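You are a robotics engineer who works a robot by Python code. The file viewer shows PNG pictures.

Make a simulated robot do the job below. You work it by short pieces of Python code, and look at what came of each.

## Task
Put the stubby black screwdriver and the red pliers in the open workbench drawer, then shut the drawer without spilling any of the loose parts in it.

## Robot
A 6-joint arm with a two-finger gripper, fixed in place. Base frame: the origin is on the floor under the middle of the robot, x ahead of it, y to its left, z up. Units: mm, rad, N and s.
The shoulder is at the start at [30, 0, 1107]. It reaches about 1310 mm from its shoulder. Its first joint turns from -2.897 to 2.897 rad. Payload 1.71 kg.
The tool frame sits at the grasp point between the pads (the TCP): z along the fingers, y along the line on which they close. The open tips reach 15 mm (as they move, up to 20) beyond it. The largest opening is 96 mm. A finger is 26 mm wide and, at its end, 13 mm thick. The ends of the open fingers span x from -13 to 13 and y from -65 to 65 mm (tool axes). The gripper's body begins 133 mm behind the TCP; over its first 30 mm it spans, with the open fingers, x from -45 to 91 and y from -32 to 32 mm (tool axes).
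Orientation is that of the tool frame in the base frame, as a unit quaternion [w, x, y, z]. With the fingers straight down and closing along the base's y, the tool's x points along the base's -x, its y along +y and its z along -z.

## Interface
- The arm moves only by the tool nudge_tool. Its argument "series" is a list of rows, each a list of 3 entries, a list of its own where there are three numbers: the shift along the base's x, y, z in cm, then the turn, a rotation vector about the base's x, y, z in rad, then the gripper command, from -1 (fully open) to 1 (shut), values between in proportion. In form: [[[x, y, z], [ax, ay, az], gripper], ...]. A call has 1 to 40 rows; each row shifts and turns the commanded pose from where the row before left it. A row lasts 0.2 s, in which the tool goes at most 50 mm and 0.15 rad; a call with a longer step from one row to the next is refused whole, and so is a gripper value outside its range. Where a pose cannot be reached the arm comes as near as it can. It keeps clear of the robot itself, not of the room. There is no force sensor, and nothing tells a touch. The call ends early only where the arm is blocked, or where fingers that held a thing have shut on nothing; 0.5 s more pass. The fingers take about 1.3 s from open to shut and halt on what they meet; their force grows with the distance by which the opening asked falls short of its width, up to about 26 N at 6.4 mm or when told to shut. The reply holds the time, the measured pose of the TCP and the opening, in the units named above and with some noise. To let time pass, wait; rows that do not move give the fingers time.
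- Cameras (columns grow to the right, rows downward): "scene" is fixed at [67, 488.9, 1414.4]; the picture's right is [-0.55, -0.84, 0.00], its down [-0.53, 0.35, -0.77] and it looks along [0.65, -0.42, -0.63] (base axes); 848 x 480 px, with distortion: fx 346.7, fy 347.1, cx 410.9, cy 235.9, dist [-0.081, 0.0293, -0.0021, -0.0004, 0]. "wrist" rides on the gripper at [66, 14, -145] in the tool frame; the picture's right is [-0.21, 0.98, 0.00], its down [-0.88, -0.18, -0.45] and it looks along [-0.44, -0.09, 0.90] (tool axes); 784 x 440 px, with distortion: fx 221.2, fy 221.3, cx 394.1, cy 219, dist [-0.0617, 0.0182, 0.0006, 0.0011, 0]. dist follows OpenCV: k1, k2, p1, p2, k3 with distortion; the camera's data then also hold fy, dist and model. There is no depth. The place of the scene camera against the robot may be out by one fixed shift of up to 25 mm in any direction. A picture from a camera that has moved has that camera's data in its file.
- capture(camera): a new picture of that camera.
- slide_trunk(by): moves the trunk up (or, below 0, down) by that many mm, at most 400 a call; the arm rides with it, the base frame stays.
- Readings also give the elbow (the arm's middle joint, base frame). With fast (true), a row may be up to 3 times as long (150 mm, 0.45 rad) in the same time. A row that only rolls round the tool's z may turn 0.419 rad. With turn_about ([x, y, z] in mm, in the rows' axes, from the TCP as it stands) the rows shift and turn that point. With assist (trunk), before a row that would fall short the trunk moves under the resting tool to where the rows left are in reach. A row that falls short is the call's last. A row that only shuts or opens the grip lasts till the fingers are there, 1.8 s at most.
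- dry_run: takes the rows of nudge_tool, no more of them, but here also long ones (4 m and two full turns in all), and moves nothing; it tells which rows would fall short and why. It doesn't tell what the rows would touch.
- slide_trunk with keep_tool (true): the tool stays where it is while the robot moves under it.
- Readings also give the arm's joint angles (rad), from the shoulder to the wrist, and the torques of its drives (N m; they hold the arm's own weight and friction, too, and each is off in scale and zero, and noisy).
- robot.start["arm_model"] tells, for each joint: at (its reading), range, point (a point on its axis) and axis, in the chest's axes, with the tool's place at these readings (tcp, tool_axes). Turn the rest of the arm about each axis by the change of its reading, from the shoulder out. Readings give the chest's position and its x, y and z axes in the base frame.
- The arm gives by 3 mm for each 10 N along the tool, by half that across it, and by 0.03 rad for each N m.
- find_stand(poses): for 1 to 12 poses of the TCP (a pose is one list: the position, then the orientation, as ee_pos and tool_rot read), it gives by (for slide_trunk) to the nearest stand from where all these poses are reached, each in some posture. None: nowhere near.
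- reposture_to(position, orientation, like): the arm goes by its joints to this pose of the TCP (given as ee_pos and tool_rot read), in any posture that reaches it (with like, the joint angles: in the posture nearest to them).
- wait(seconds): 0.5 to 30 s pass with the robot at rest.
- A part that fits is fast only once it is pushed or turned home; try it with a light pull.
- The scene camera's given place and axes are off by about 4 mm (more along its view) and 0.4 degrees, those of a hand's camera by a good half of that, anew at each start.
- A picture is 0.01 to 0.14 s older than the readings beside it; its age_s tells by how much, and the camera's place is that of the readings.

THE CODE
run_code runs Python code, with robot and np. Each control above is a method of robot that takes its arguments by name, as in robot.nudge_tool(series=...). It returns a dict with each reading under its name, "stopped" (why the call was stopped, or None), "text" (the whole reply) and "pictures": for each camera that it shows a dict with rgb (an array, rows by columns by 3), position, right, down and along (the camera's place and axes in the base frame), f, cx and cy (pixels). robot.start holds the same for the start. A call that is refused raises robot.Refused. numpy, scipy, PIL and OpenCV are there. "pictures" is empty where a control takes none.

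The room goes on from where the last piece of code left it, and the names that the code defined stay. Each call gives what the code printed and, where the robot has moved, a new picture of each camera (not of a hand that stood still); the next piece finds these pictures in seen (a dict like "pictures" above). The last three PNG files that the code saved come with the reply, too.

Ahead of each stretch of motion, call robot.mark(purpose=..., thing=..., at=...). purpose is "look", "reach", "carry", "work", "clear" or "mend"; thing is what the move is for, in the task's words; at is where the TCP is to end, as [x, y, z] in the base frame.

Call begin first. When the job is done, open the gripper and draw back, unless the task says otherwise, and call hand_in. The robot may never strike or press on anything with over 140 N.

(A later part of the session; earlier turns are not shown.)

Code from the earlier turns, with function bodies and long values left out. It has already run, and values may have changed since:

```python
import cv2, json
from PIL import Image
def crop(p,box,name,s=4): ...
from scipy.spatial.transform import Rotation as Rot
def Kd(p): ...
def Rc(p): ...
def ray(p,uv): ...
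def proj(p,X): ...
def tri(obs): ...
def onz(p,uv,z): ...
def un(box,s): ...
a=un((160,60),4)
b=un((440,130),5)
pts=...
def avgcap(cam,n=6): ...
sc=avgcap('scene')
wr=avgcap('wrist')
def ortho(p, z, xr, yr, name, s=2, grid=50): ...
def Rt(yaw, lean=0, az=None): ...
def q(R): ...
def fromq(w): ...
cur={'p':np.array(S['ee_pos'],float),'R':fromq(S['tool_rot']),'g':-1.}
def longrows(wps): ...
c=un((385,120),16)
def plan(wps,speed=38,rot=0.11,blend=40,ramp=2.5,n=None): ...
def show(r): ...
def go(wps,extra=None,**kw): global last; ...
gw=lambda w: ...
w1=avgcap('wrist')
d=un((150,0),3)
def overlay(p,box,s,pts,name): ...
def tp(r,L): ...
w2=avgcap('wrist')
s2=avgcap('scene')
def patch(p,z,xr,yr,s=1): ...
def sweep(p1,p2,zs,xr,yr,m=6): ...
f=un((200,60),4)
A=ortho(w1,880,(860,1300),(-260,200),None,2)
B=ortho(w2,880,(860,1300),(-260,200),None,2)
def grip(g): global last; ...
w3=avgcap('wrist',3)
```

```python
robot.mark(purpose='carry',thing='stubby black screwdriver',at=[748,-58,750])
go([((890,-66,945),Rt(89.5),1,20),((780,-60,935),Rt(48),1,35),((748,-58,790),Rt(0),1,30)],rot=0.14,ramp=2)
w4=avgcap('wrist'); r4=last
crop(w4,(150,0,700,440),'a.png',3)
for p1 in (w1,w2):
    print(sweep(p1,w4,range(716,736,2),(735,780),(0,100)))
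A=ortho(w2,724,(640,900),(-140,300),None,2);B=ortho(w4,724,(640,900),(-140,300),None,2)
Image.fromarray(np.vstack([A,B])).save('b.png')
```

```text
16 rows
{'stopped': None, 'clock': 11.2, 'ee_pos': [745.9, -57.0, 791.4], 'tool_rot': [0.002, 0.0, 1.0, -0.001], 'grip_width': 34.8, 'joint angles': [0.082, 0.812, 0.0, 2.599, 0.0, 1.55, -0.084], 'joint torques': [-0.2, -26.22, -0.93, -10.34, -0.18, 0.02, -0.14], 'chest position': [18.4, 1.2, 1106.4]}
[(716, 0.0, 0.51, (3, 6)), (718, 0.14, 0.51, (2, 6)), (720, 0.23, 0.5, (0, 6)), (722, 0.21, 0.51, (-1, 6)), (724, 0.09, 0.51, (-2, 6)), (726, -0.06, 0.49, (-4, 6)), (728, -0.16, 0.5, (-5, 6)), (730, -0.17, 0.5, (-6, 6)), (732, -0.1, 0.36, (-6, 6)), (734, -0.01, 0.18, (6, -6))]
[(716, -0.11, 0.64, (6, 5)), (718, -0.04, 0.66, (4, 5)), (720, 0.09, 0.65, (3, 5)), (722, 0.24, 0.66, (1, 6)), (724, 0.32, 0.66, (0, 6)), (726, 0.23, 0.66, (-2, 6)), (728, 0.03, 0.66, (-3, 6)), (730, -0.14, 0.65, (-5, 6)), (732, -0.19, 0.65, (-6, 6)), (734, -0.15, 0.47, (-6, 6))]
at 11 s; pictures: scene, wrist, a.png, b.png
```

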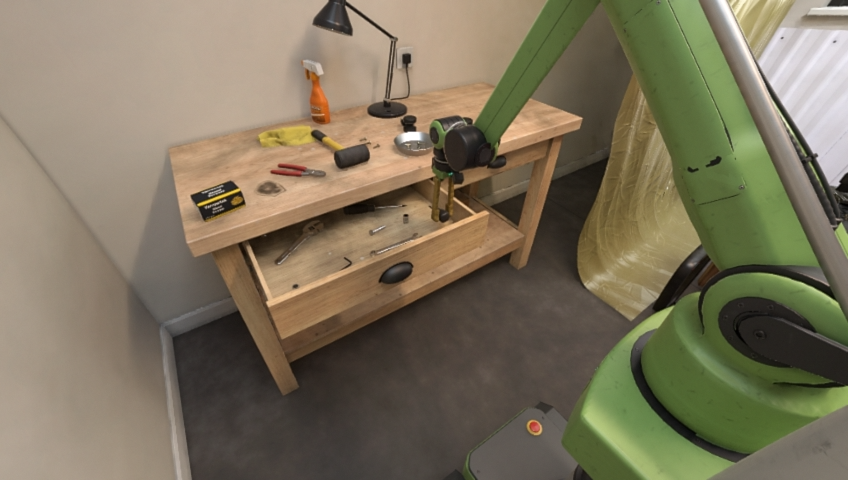

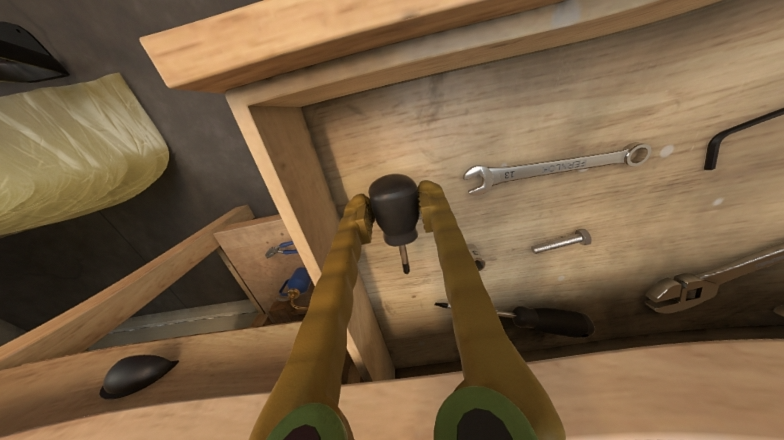

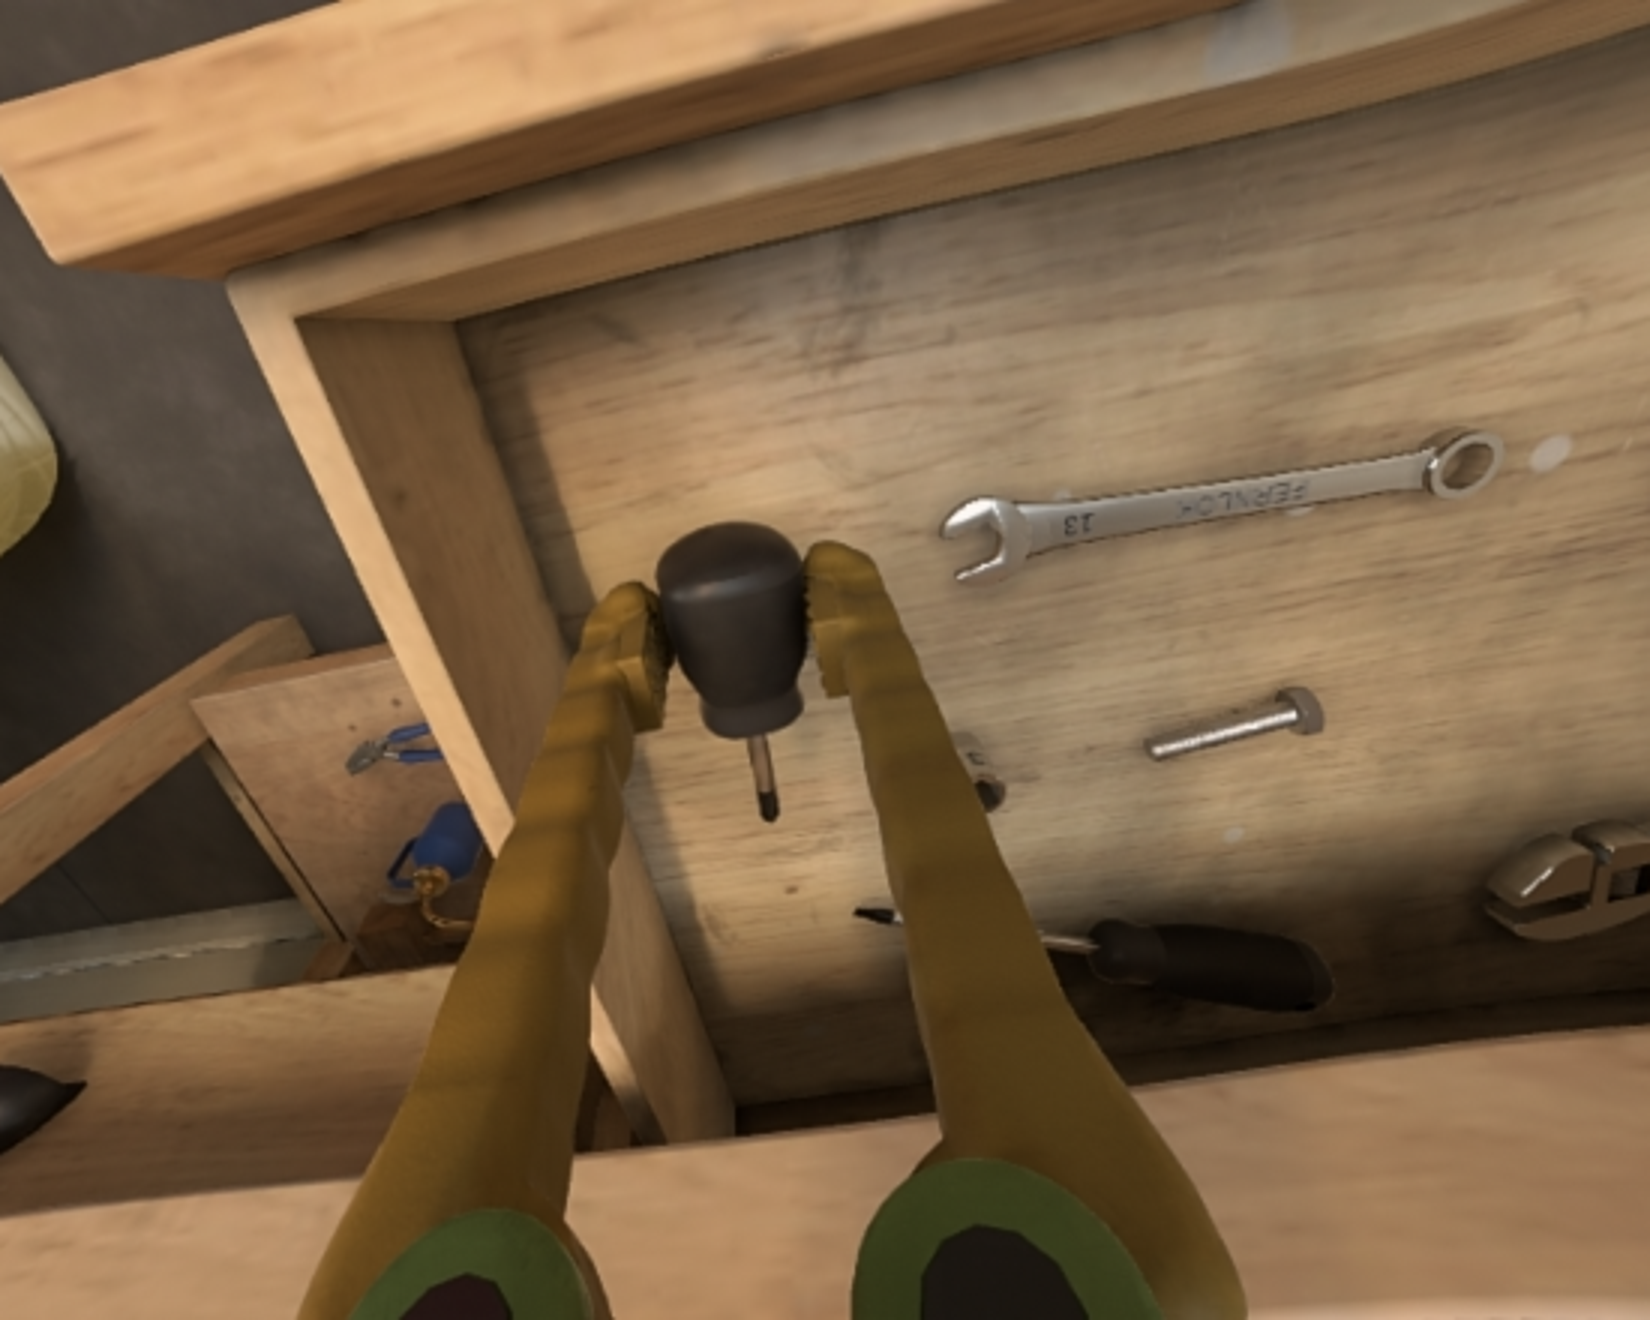

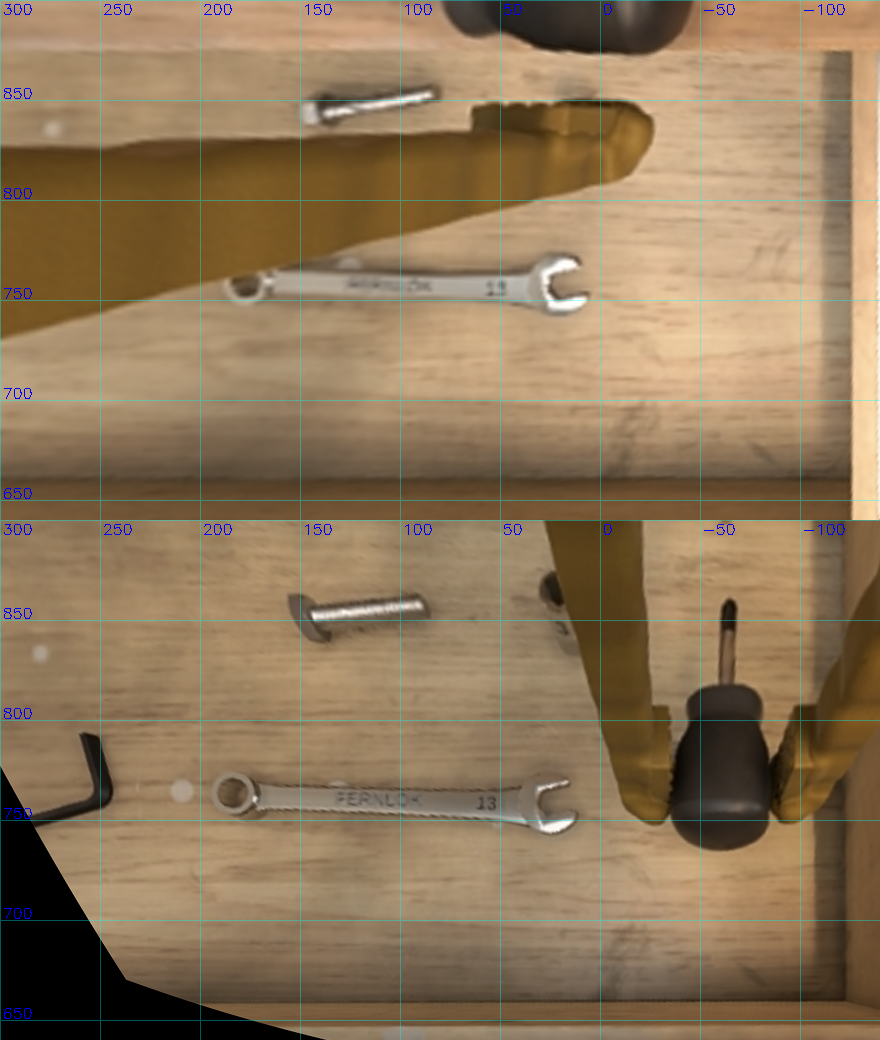

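```python
from scipy.optimize import least_squares
def o2(p,z,x0,y0,s): return lambda c_,r_: tuple(proj(p,[x0-r_/s,y0-c_/s,z])[0])
A1=o2(w1,880,1300,200,2); A2=lambda c_,r_:o2(w2,880,1300,200,2)(c_-920,r_)
B2=o2(w2,724,900,300,2); B4=lambda c_,r_:o2(w4,724,900,300,2)(c_,r_-520)
C1=o2(w1,728,900,520,2.4); C0=o2(wr,728,1100,560,1.8)
cams={'s':sc,'0':wr,'1':w1,'2':w2,'4':w4}
OB={
'b1':{'1':A1(301,59),'2':A2(1221,56)},'b2':{'1':A1(611,218),'2':A2(1534,218)},'b3':{'1':A1(452,246),'2':A2(1372,245)},'b4':{'1':A1(380,388),'2':A2(1300,387)},'b5':{'1':A1(383,170),'2':A2(1304,168)},
'b6':{'s':a(610,356),'0':b(672,1064),'1':d(242,964)},'b7':{'s':a(560,355),'0':b(720,1080),'1':d(226,1008)},
'bFL':{'s':a(108,731),'0':b(1720,574),'1':d(802,1283)},
'd1':{'s':a(680,773),'0':C0(510,481),'1':C1(601,152),'2':B2(52,129),'4':B4(40,653)},
'd2':{'s':a(808,793),'0':C0(636,603),'4':B4(182,791),'1':C1(769,312)},
'd3':{'0':C0(782,343),'4':d(1233,835)},
'w13':{'2':B2(496,289),'4':B4(487,803)},
'wtip':{'0':C0(989,630),'1':C1(1238,349),'2':B2(589,297),'4':B4(577,815)},
'hex':{'s':a(738,791),'0':C0(555,550),'1':C1(662,254),'4':B4(90,735)},
'sdtip':{'s':c(197,787),'0':b(473,793),'1':d(733,701),'2':f(833,858)},
'sock':{'s':a(984,621),'0':b(367,573),'1':d(820,584),'4':d(985,793)},
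'FRo':{'s':a(1316,612),'1':d(1342,282),'2':(697.5,23)},
'FRi':{'s':a(1301,602),'1':d(1303,283),'4':d(55,264)},
'inner':{'1':d(1224,328),'2':(615,66.5),'4':d(297,318)},
'FLo':{'s':a(436,987),'0':b(1523,111)},
'ltip':{'s':a(988,582),'4':d(853,912)},
}
def adj(p,x,wrist,dx=np.zeros(6)):
    p=dict(p);R=Rc(p)
    p['position']=p['position']+(R.T@x[:3] if wrist else x[:3])+dx[:3]
    R=Rot.from_rotvec((x[3:6]+dx[3:])/1000).as_matrix()@R
    p['right'],p['down'],p['along']=R; return p
def BA():
    global xs_,xw_,PT
    keys=list(OB); X0=np.array([tri([(cams[k],uv) for k,uv in OB[n].items()])[0] for n in keys]); wk=[k for k in cams if k!='s']; nb=14+6*len(wk)
    def res(x):
        C={'s':adj(sc,x[:6],False)}
        for i,k in enumerate(wk): C[k]=adj(cams[k],x[6:12],True,x[14+6*i:20+6*i])
        X=x[nb:].reshape(-1,3); r=[x[:3]/12,x[3:6]/6,x[6:9]/2.2,x[9:12]/3.5,x[14:nb]/np.tile([.5,.5,.5,1.5,1.5,1.5],len(wk))]
        for n,P in zip(keys,X):
            for k,uv in OB[n].items(): r.append((proj(C[k],P)[0]-uv)/.45)
            if n[0]=='b': r.append([(P[2]-x[12])/.5])
            if n[0]=='d': r.append([(P[2]-x[13])/.5])
        return np.concatenate(r)
    s_=least_squares(res,np.r_[np.zeros(12),880,724,np.zeros(nb-14),X0.ravel()],loss='soft_l1',f_scale=2)
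    x=s_.x; sd=np.sqrt(np.diag(np.linalg.inv(s_.jac.T@s_.jac)))
    print('scene',x[:6].round(1),'wrist',x[6:12].round(1),'z',x[12:14].round(1),'sd',sd[:14].round(1),'rms',np.sqrt(np.mean(s_.fun**2)))
    xs_,xw_=x[:6],x[6:12]; PT=dict(zip(keys,x[nb:].reshape(-1,3).round(1)))
np.set_printoptions(suppress=True)
BA(); print(PT)
```

```text
scene [ 20.3  -4.5 -10.2   3.1  -0.9   3.3] wrist [-1.1  3.9  1.2 -0.4 -0.3 -1.2] z [883.6 725.5] sd [3.1 4.9 4.1 3.2 4.4 2.8 0.8 1.4 2.2 1.5 1.6 2.5 2.8 2.8] rms 0.49949011578671115
{'b1': array([1266.6,   49.9,  883.6]), 'b2': array([1187.6, -103.3,  883.6]), 'b3': array([1174.2,  -24.1,  883.6]), 'b4': array([1104.4,   11.4,  883.6]), 'b5': array([1211.8,    9.4,  883.6]), 'b6': array([1193.4,  168.1,  883.5]), 'b7': array([1219.9,  205. ,  883.7]), 'bFL': array([880.7, 598.5, 883.5]), 'd1': array([837.6, 277. , 725.6]), 'd2': array([769.1, 206.9, 725.3]), 'd3': array([914.4, 125.4, 725.5]), 'w13': array([759.9,  51.4, 731.9]), 'wtip': array([754.9,   8.5, 728.4]), 'hex': array([795.7, 249.2, 727.8]), 'sdtip': array([898. ,   6.6, 892.2]), 'sock': array([844.6,  11.5, 751.9]), 'FRo': array([ 636.5, -138.4,  831.1]), 'FRi': array([ 652.8, -139. ,  829.7]), 'inner': array([ 663.5, -122.9,  802.8]), 'FLo': array([634.3, 484.2, 832.7]), 'ltip': array([918.3, -40.3, 729.5])}
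at 11 s; pictures: none, as the robot has not moved
```

```python
robot.mark(purpose='carry',thing='stubby black screwdriver',at=[747,-57,748])
go([((748,-58,746.5),Rt(0),1,14)],ramp=2)
w5=avgcap('wrist',4)
robot.mark(purpose='clear',thing='stubby black screwdriver',at=[747,-57,748])
grip(gw(56))
w6=avgcap('wrist',3)
Image.fromarray(np.hstack([cv2.resize(p['rgb'][120:320,280:520],None,fx=3.5,fy=3.5,interpolation=cv2.INTER_CUBIC) for p in (w5,w6)])).save('a.png')
SC=adj(sc,xs_,False); W=lambda p:adj(p,xw_,True)
for k in ['plier tip','plier h1','plier h2']: print(k,tri([(SC,a(*pts[k][0])),(W(wr),b(*pts[k][1]))]))
A=ortho(SC,891,(940,1180),(100,380),None,3,20);B=ortho(W(wr),891,(940,1180),(100,380),None,3,20)
Image.fromarray(np.hstack([A,B])).save('b.png')
crop(sc,(290,0,430,130),'c.png',7)
```

```text
6 rows
{'stopped': None, 'clock': 12.8, 'ee_pos': [746.0, -55.5, 749.8], 'tool_rot': [0.001, 0.0, 1.0, -0.001], 'grip_width': 34.8, 'joint angles': [0.08, 0.888, 0.0, 2.66, 0.0, 1.552, -0.082], 'joint torques': [-0.13, -26.94, -0.75, -9.45, -0.14, -0.03, -0.09], 'chest position': [18.4, 1.2, 1106.4]}
{'stopped': None, 'clock': 13.5, 'ee_pos': [745.8, -55.7, 749.6], 'tool_rot': [0.001, -0.001, 1.0, -0.001], 'grip_width': 56.0, 'joint angles': [0.08, 0.89, 0.0, 2.66, 0.0, 1.553, -0.084], 'joint torques': [-0.34, -26.3, -1.04, -8.95, -0.24, -0.09, -0.04], 'chest position': [18.2, 1.3, 1106.4]}
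plier tip (array([985.2, 203.8, 893.5]), [0.4, 0.4])
plier h1 (array([1098.9,  336. ,  893.4]), [2.1, 2.1])
plier h2 (array([1127.5,  305.1,  893.2]), [1.7, 1.7])
at 14 s; pictures: scene, wrist, a.png, b.png, c.png
```

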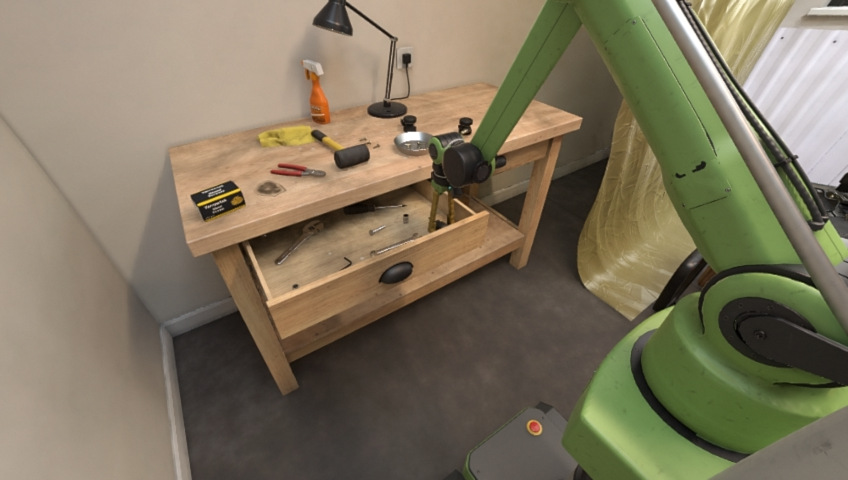

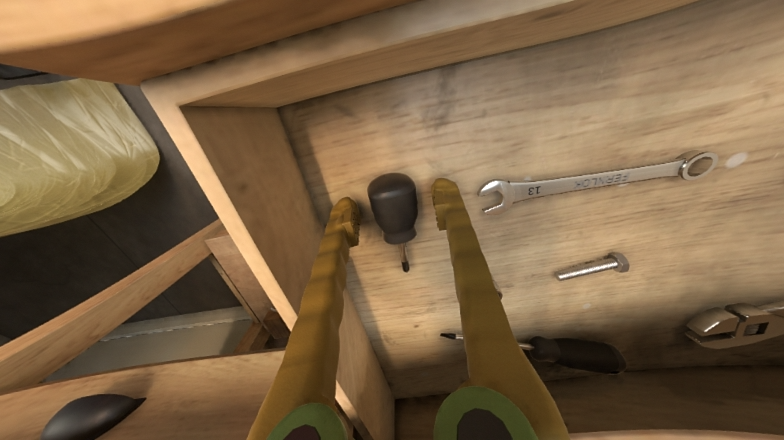

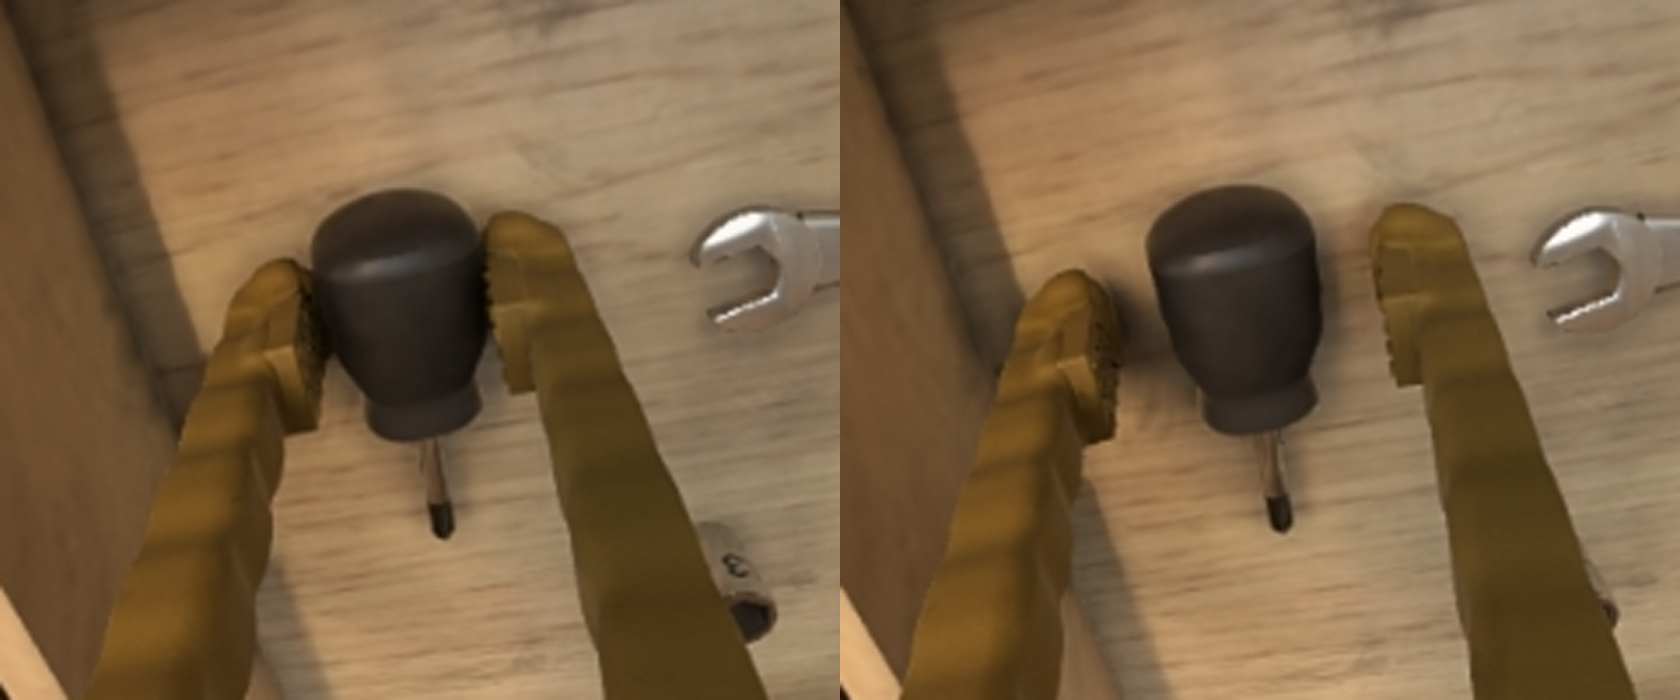

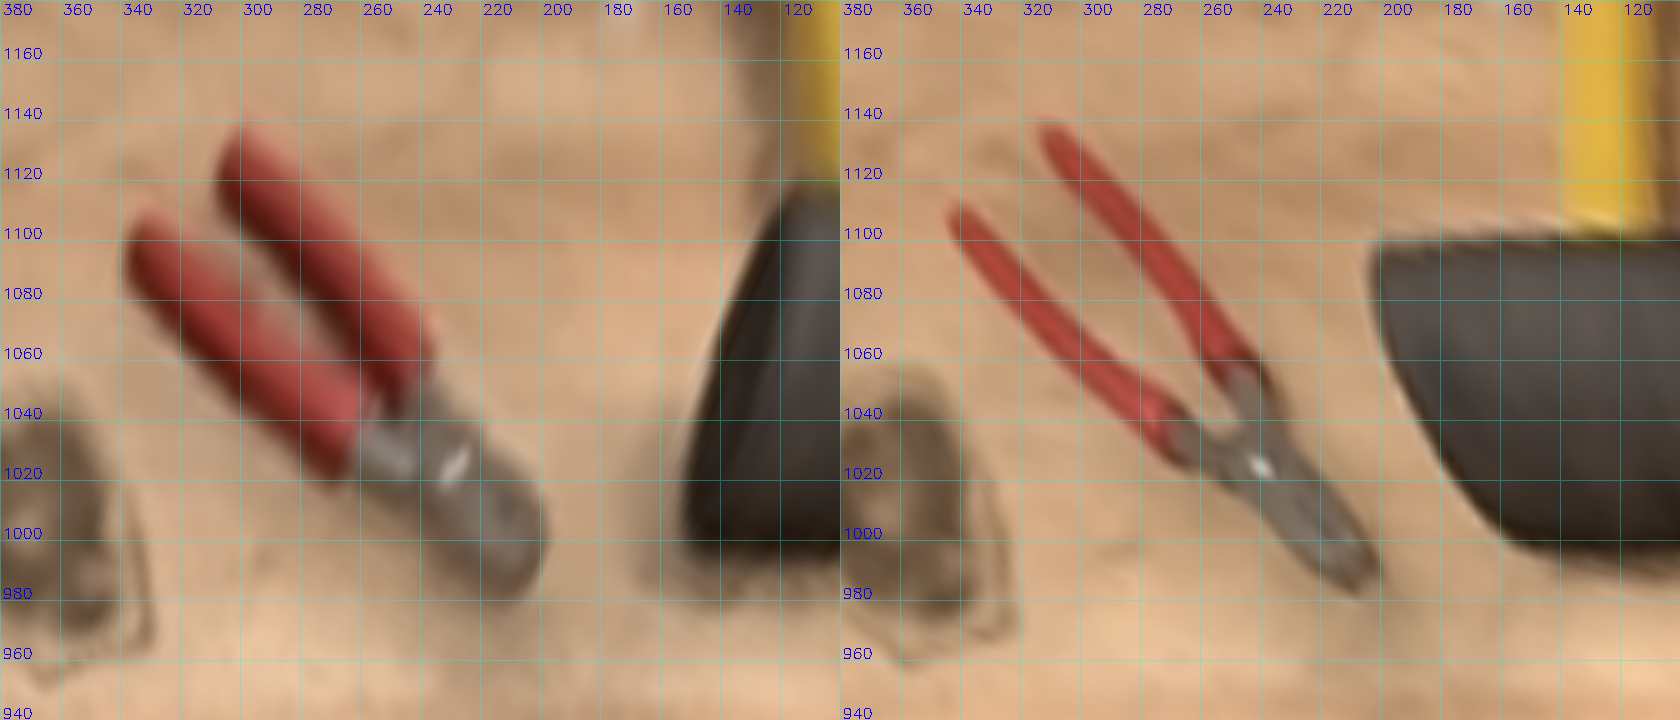

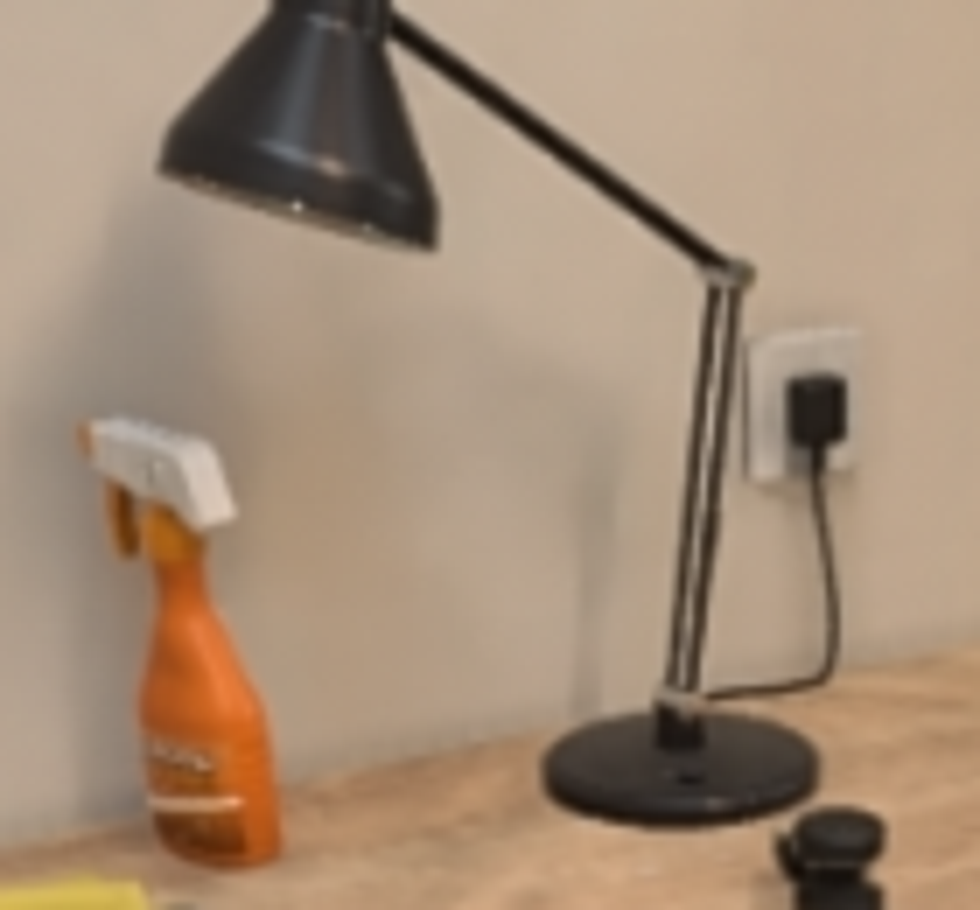

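```python
robot.mark(purpose='reach',thing='red pliers',at=[1050,263,903])
go([((750,-56,860),Rt(0),gw(56),36),((790,60,950),Rt(15),gw(66),42),((920,205,970),Rt(35),gw(72),42),((1047,260,958),Rt(42),gw(72),34)],ramp=3)
w7=avgcap('wrist'); r7=last
crop(w7,(200,60,600,360),'a.png',4)
ortho(W(w7),891,(940,1180),(130,380),'b.png',5,20)
```

```text
19 rows
{'stopped': None, 'clock': 17.9, 'ee_pos': [1043.5, 260.6, 959.8], 'tool_rot': [-0.002, -0.358, 0.934, 0.001], 'grip_width': 71.9, 'joint angles': [-0.255, 1.227, 0.0, 1.67, -0.002, 1.559, -0.476], 'joint torques': [0.25, -36.32, -1.08, -18.72, -0.09, -0.07, -0.05], 'chest position': [17.0, -0.2, 1106.2]}
at 18 s; pictures: scene, wrist, a.png, b.png
```

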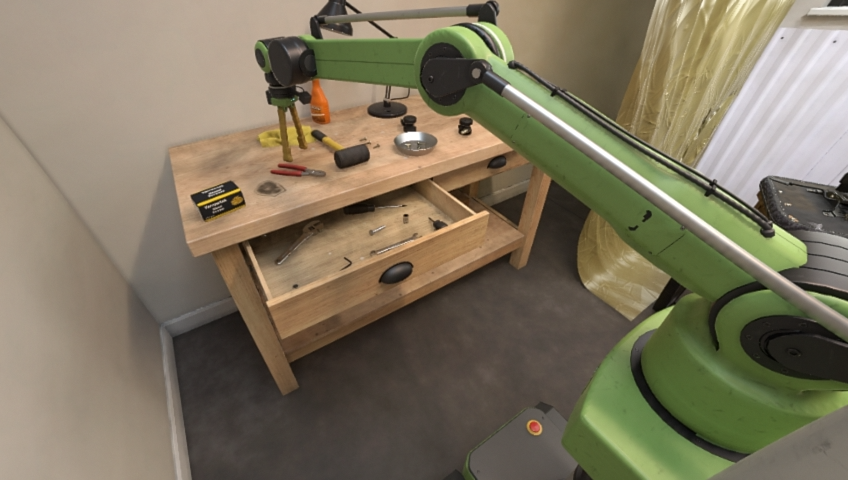

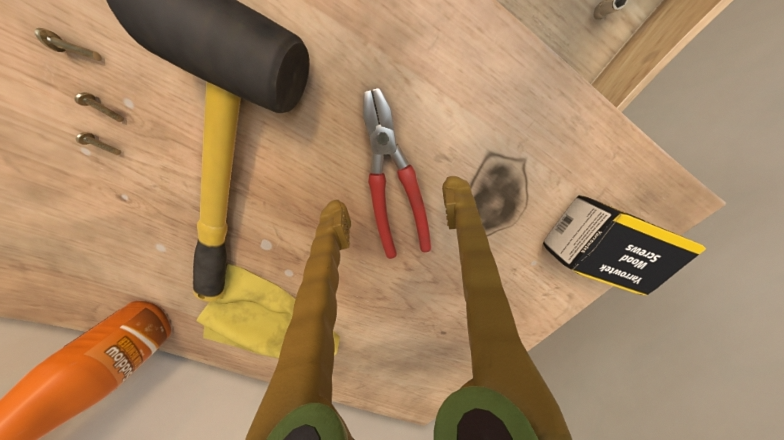

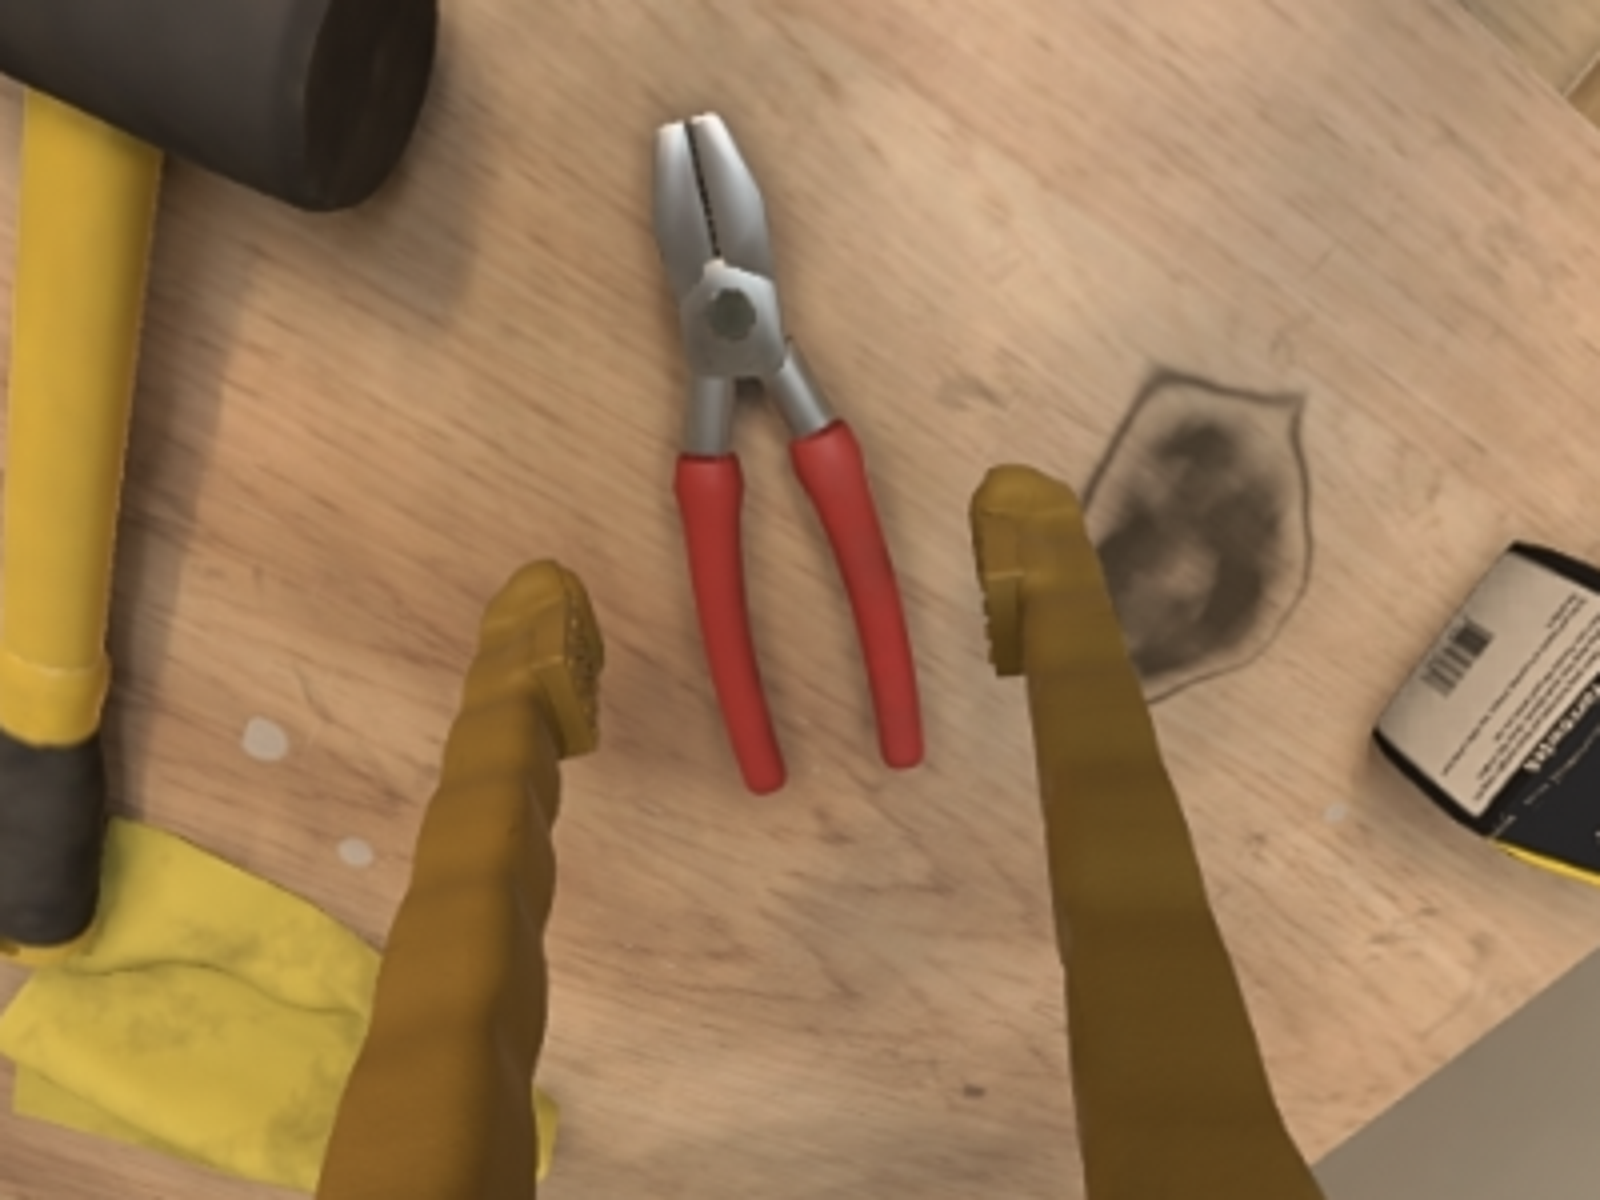

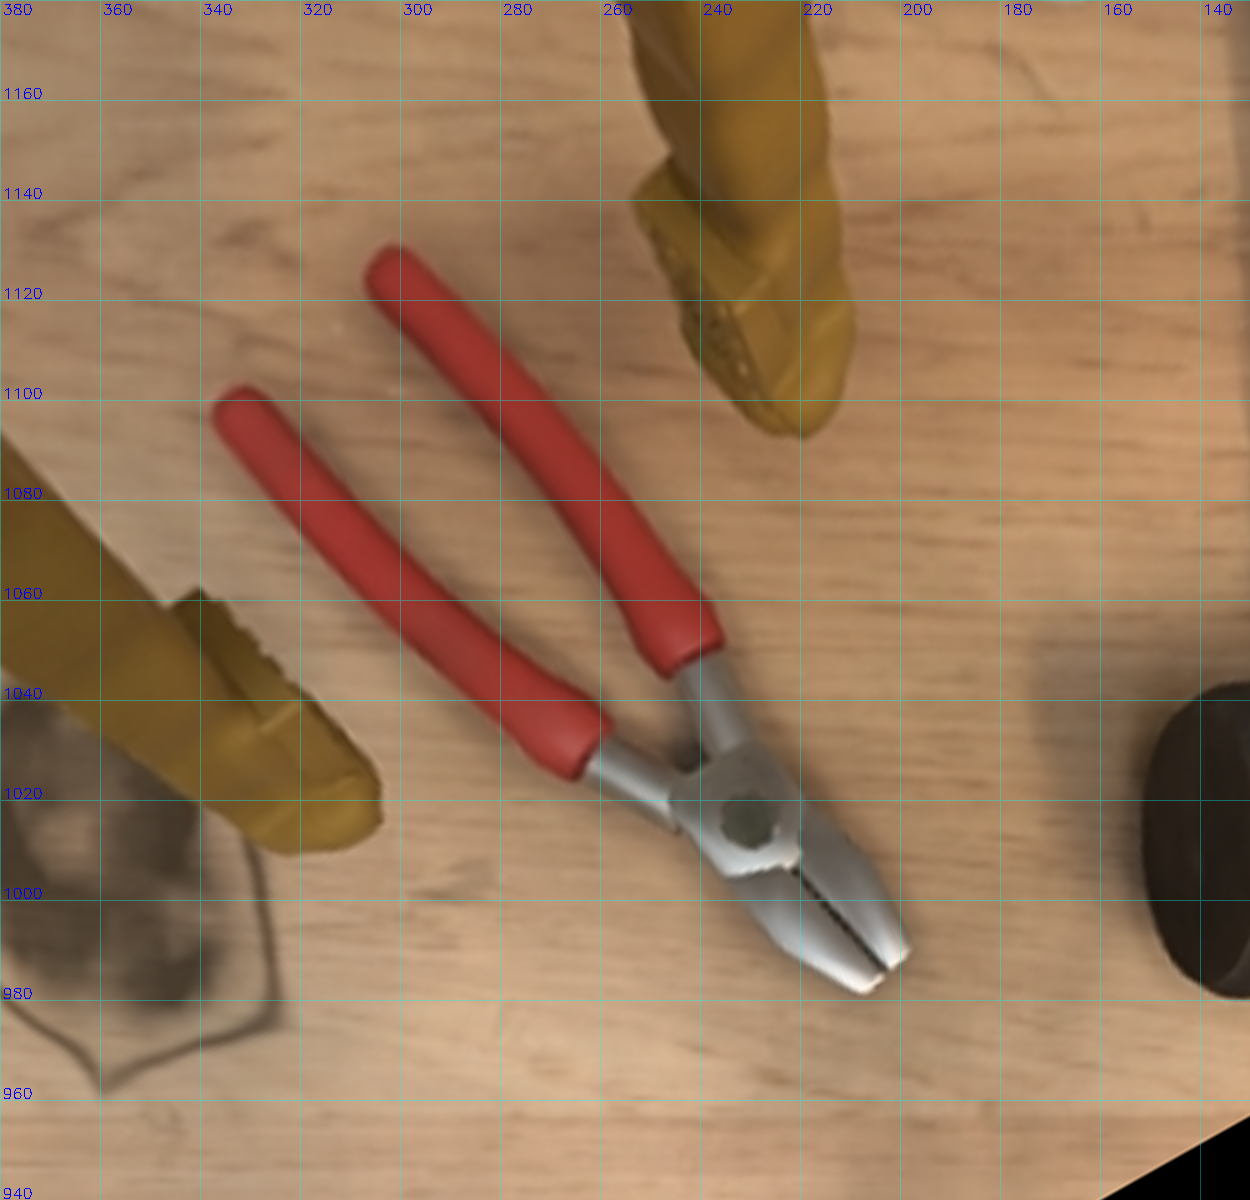

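```python
def spot(p,uv,r=7):
    u,v=int(round(uv[0])),int(round(uv[1])); im=p['rgb'][v-r:v+r+1,u-r:u+r+1].astype(float)
    g=im[...,2]-0.6*im[...,0]; bg=np.median(np.r_[g[0],g[-1],g[:,0],g[:,-1]]); g=np.clip(g-bg-0.4*(g[r-1:r+2,r-1:r+2].max()-bg),0,None)
    from scipy.ndimage import label
    lab,_=label(g>0); g=g*(lab==lab[r,r]); Y,X=np.mgrid[-r:r+1,-r:r+1]
    return (u+(g*X).sum()/g.sum(),v+(g*Y).sum()/g.sum()) if g.sum()>0 else uv
cams['7']=w7; cams['5']=w5
for n,uv in {'b6':f(265,738),'b7':f(355,852),'b4':(129,103.5),'b1':(160.5,247),'b3':(85.5,152),'b5':(126.5,197)}.items():
    OB[n]['7']=spot(w7,uv); print(n,uv,OB[n]['7'],proj(W(w7),PT[n]))
OB['bFL']['7']=(725,203)
OB['d2']['5']=spot(w5,(736,160),14)
OB['ptip']={'7':f(688,118),'1':d(610,1013),'0':b(805,843),'s':a(661,457)}
OB['inner']['5']=(180,106)
BA(); SC=adj(sc,xs_,False)
for z in (889,892):
    print([onz(W(w7),f(*u),z) for u in [(688,118),(732,313),(707,457),(820,432),(765,785),(903,760)]])
print(PT)
```

```text
b6 (265.875, 244.125) (np.float64(265.64756792287466), np.float64(244.57813869412797)) [[268.04281883 245.25145279]]
b7 (288.375, 272.625) (np.float64(288.3836729345476), np.float64(272.6944899429994)) [[290.13910232 272.30847441]]
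b4 (129, 103.5) (np.float64(128.33483386923902), np.float64(103.01950696677385)) [[131.65089761 103.93876555]]
b1 (160.5, 247) (np.float64(160.21478577429292), np.float64(247.40044805376644)) [[162.77367443 247.57220622]]
b3 (85.5, 152) (np.float64(85.36703370036703), np.float64(151.01735068401734)) [[ 89.12378697 151.3612832 ]]
b5 (126.5, 197) (np.float64(124.46226301171356), np.float64(196.65487259992756)) [[127.73614435 197.17018631]]
scene [ 22.9  -3.6 -10.8   3.1  -3.1   1.6] wrist [-0.4  3.6  1.1 -0.2  0.5 -3.8] z [884.4 726.4] sd [2.6 4.6 3.7 3.  4.2 2.2 0.6 1.2 2.1 1.3 1.4 1.7 2.5 2.6] rms 0.5421641192441193
[array([984.2, 203.1, 889. ]), array([1015. ,  230.8,  889. ]), array([1048.2,  241.9,  889. ]), array([1028.8,  263.1,  889. ]), array([1127.5,  303.5,  889. ]), array([1099.6,  334.4,  889. ])]
[array([984.3, 203.4, 892. ]), array([1014.7,  230.8,  892. ]), array([1047.4,  241.7,  892. ]), array([1028.3,  262.7,  892. ]), array([1125.6,  302.4,  892. ]), array([1098.1,  332.9,  892. ])]
{'b1': array([1264.8,   48. ,  884.5]), 'b2': array([1185.7, -104.4,  884.4]), 'b3': array([1172.7,  -25.5,  884.4]), 'b4': array([1103.1,   10.1,  884.4]), 'b5': array([1209.9,    7.7,  884.5]), 'b6': array([1192. ,  165.8,  884.4]), 'b7': array([1219.4,  203.3,  884.5]), 'bFL': array([881.5, 597. , 884.4]), 'd1': array([838. , 276.3, 726.6]), 'd2': array([769.3, 206.6, 726.3]), 'd3': array([914.2, 124.8, 726.4]), 'w13': array([759.9,  51.3, 732.8]), 'wtip': array([754.8,   8.6, 729.3]), 'hex': array([796. , 248.7, 728.7]), 'sdtip': array([897.6,   6.2, 892.7]), 'sock': array([844.3,  11.3, 752.7]), 'FRo': array([ 636.2, -137.7,  831.7]), 'FRi': array([ 652.6, -138.4,  830.4]), 'inner': array([ 663.5, -122.3,  804. ]), 'FLo': array([635.3, 483.6, 833.7]), 'ltip': array([917.6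, -40.5, 730.5]), 'ptip': array([983.8, 203.8, 893.8])}
at 18 s; pictures: none, as the robot has not moved
```

```python
robot.mark(purpose='reach',thing='red pliers',at=[1046,260,903])
go([((1050.5,259.5,901),Rt(42),gw(66),14)],ramp=2)
w8=avgcap('wrist'); s8=avgcap('scene'); r8=last
crop(w8,(200,40,600,340),'a.png',4)
crop(s8,(260,130,340,190),'b.png',14)
```

```text
7 rows
{'stopped': None, 'clock': 19.8, 'ee_pos': [1047.7, 261.4, 901.5], 'tool_rot': [-0.001, -0.358, 0.934, -0.002], 'grip_width': 65.9, 'joint angles': [-0.255, 1.278, 0.0, 1.744, -0.007, 1.555, -0.476], 'joint torques': [-0.26, -36.04, -1.19, -18.29, -0.15, 0.04, -0.07], 'chest position': [16.9, -0.1, 1106.2]}
at 20 s; pictures: scene, wrist, a.png, b.png
```

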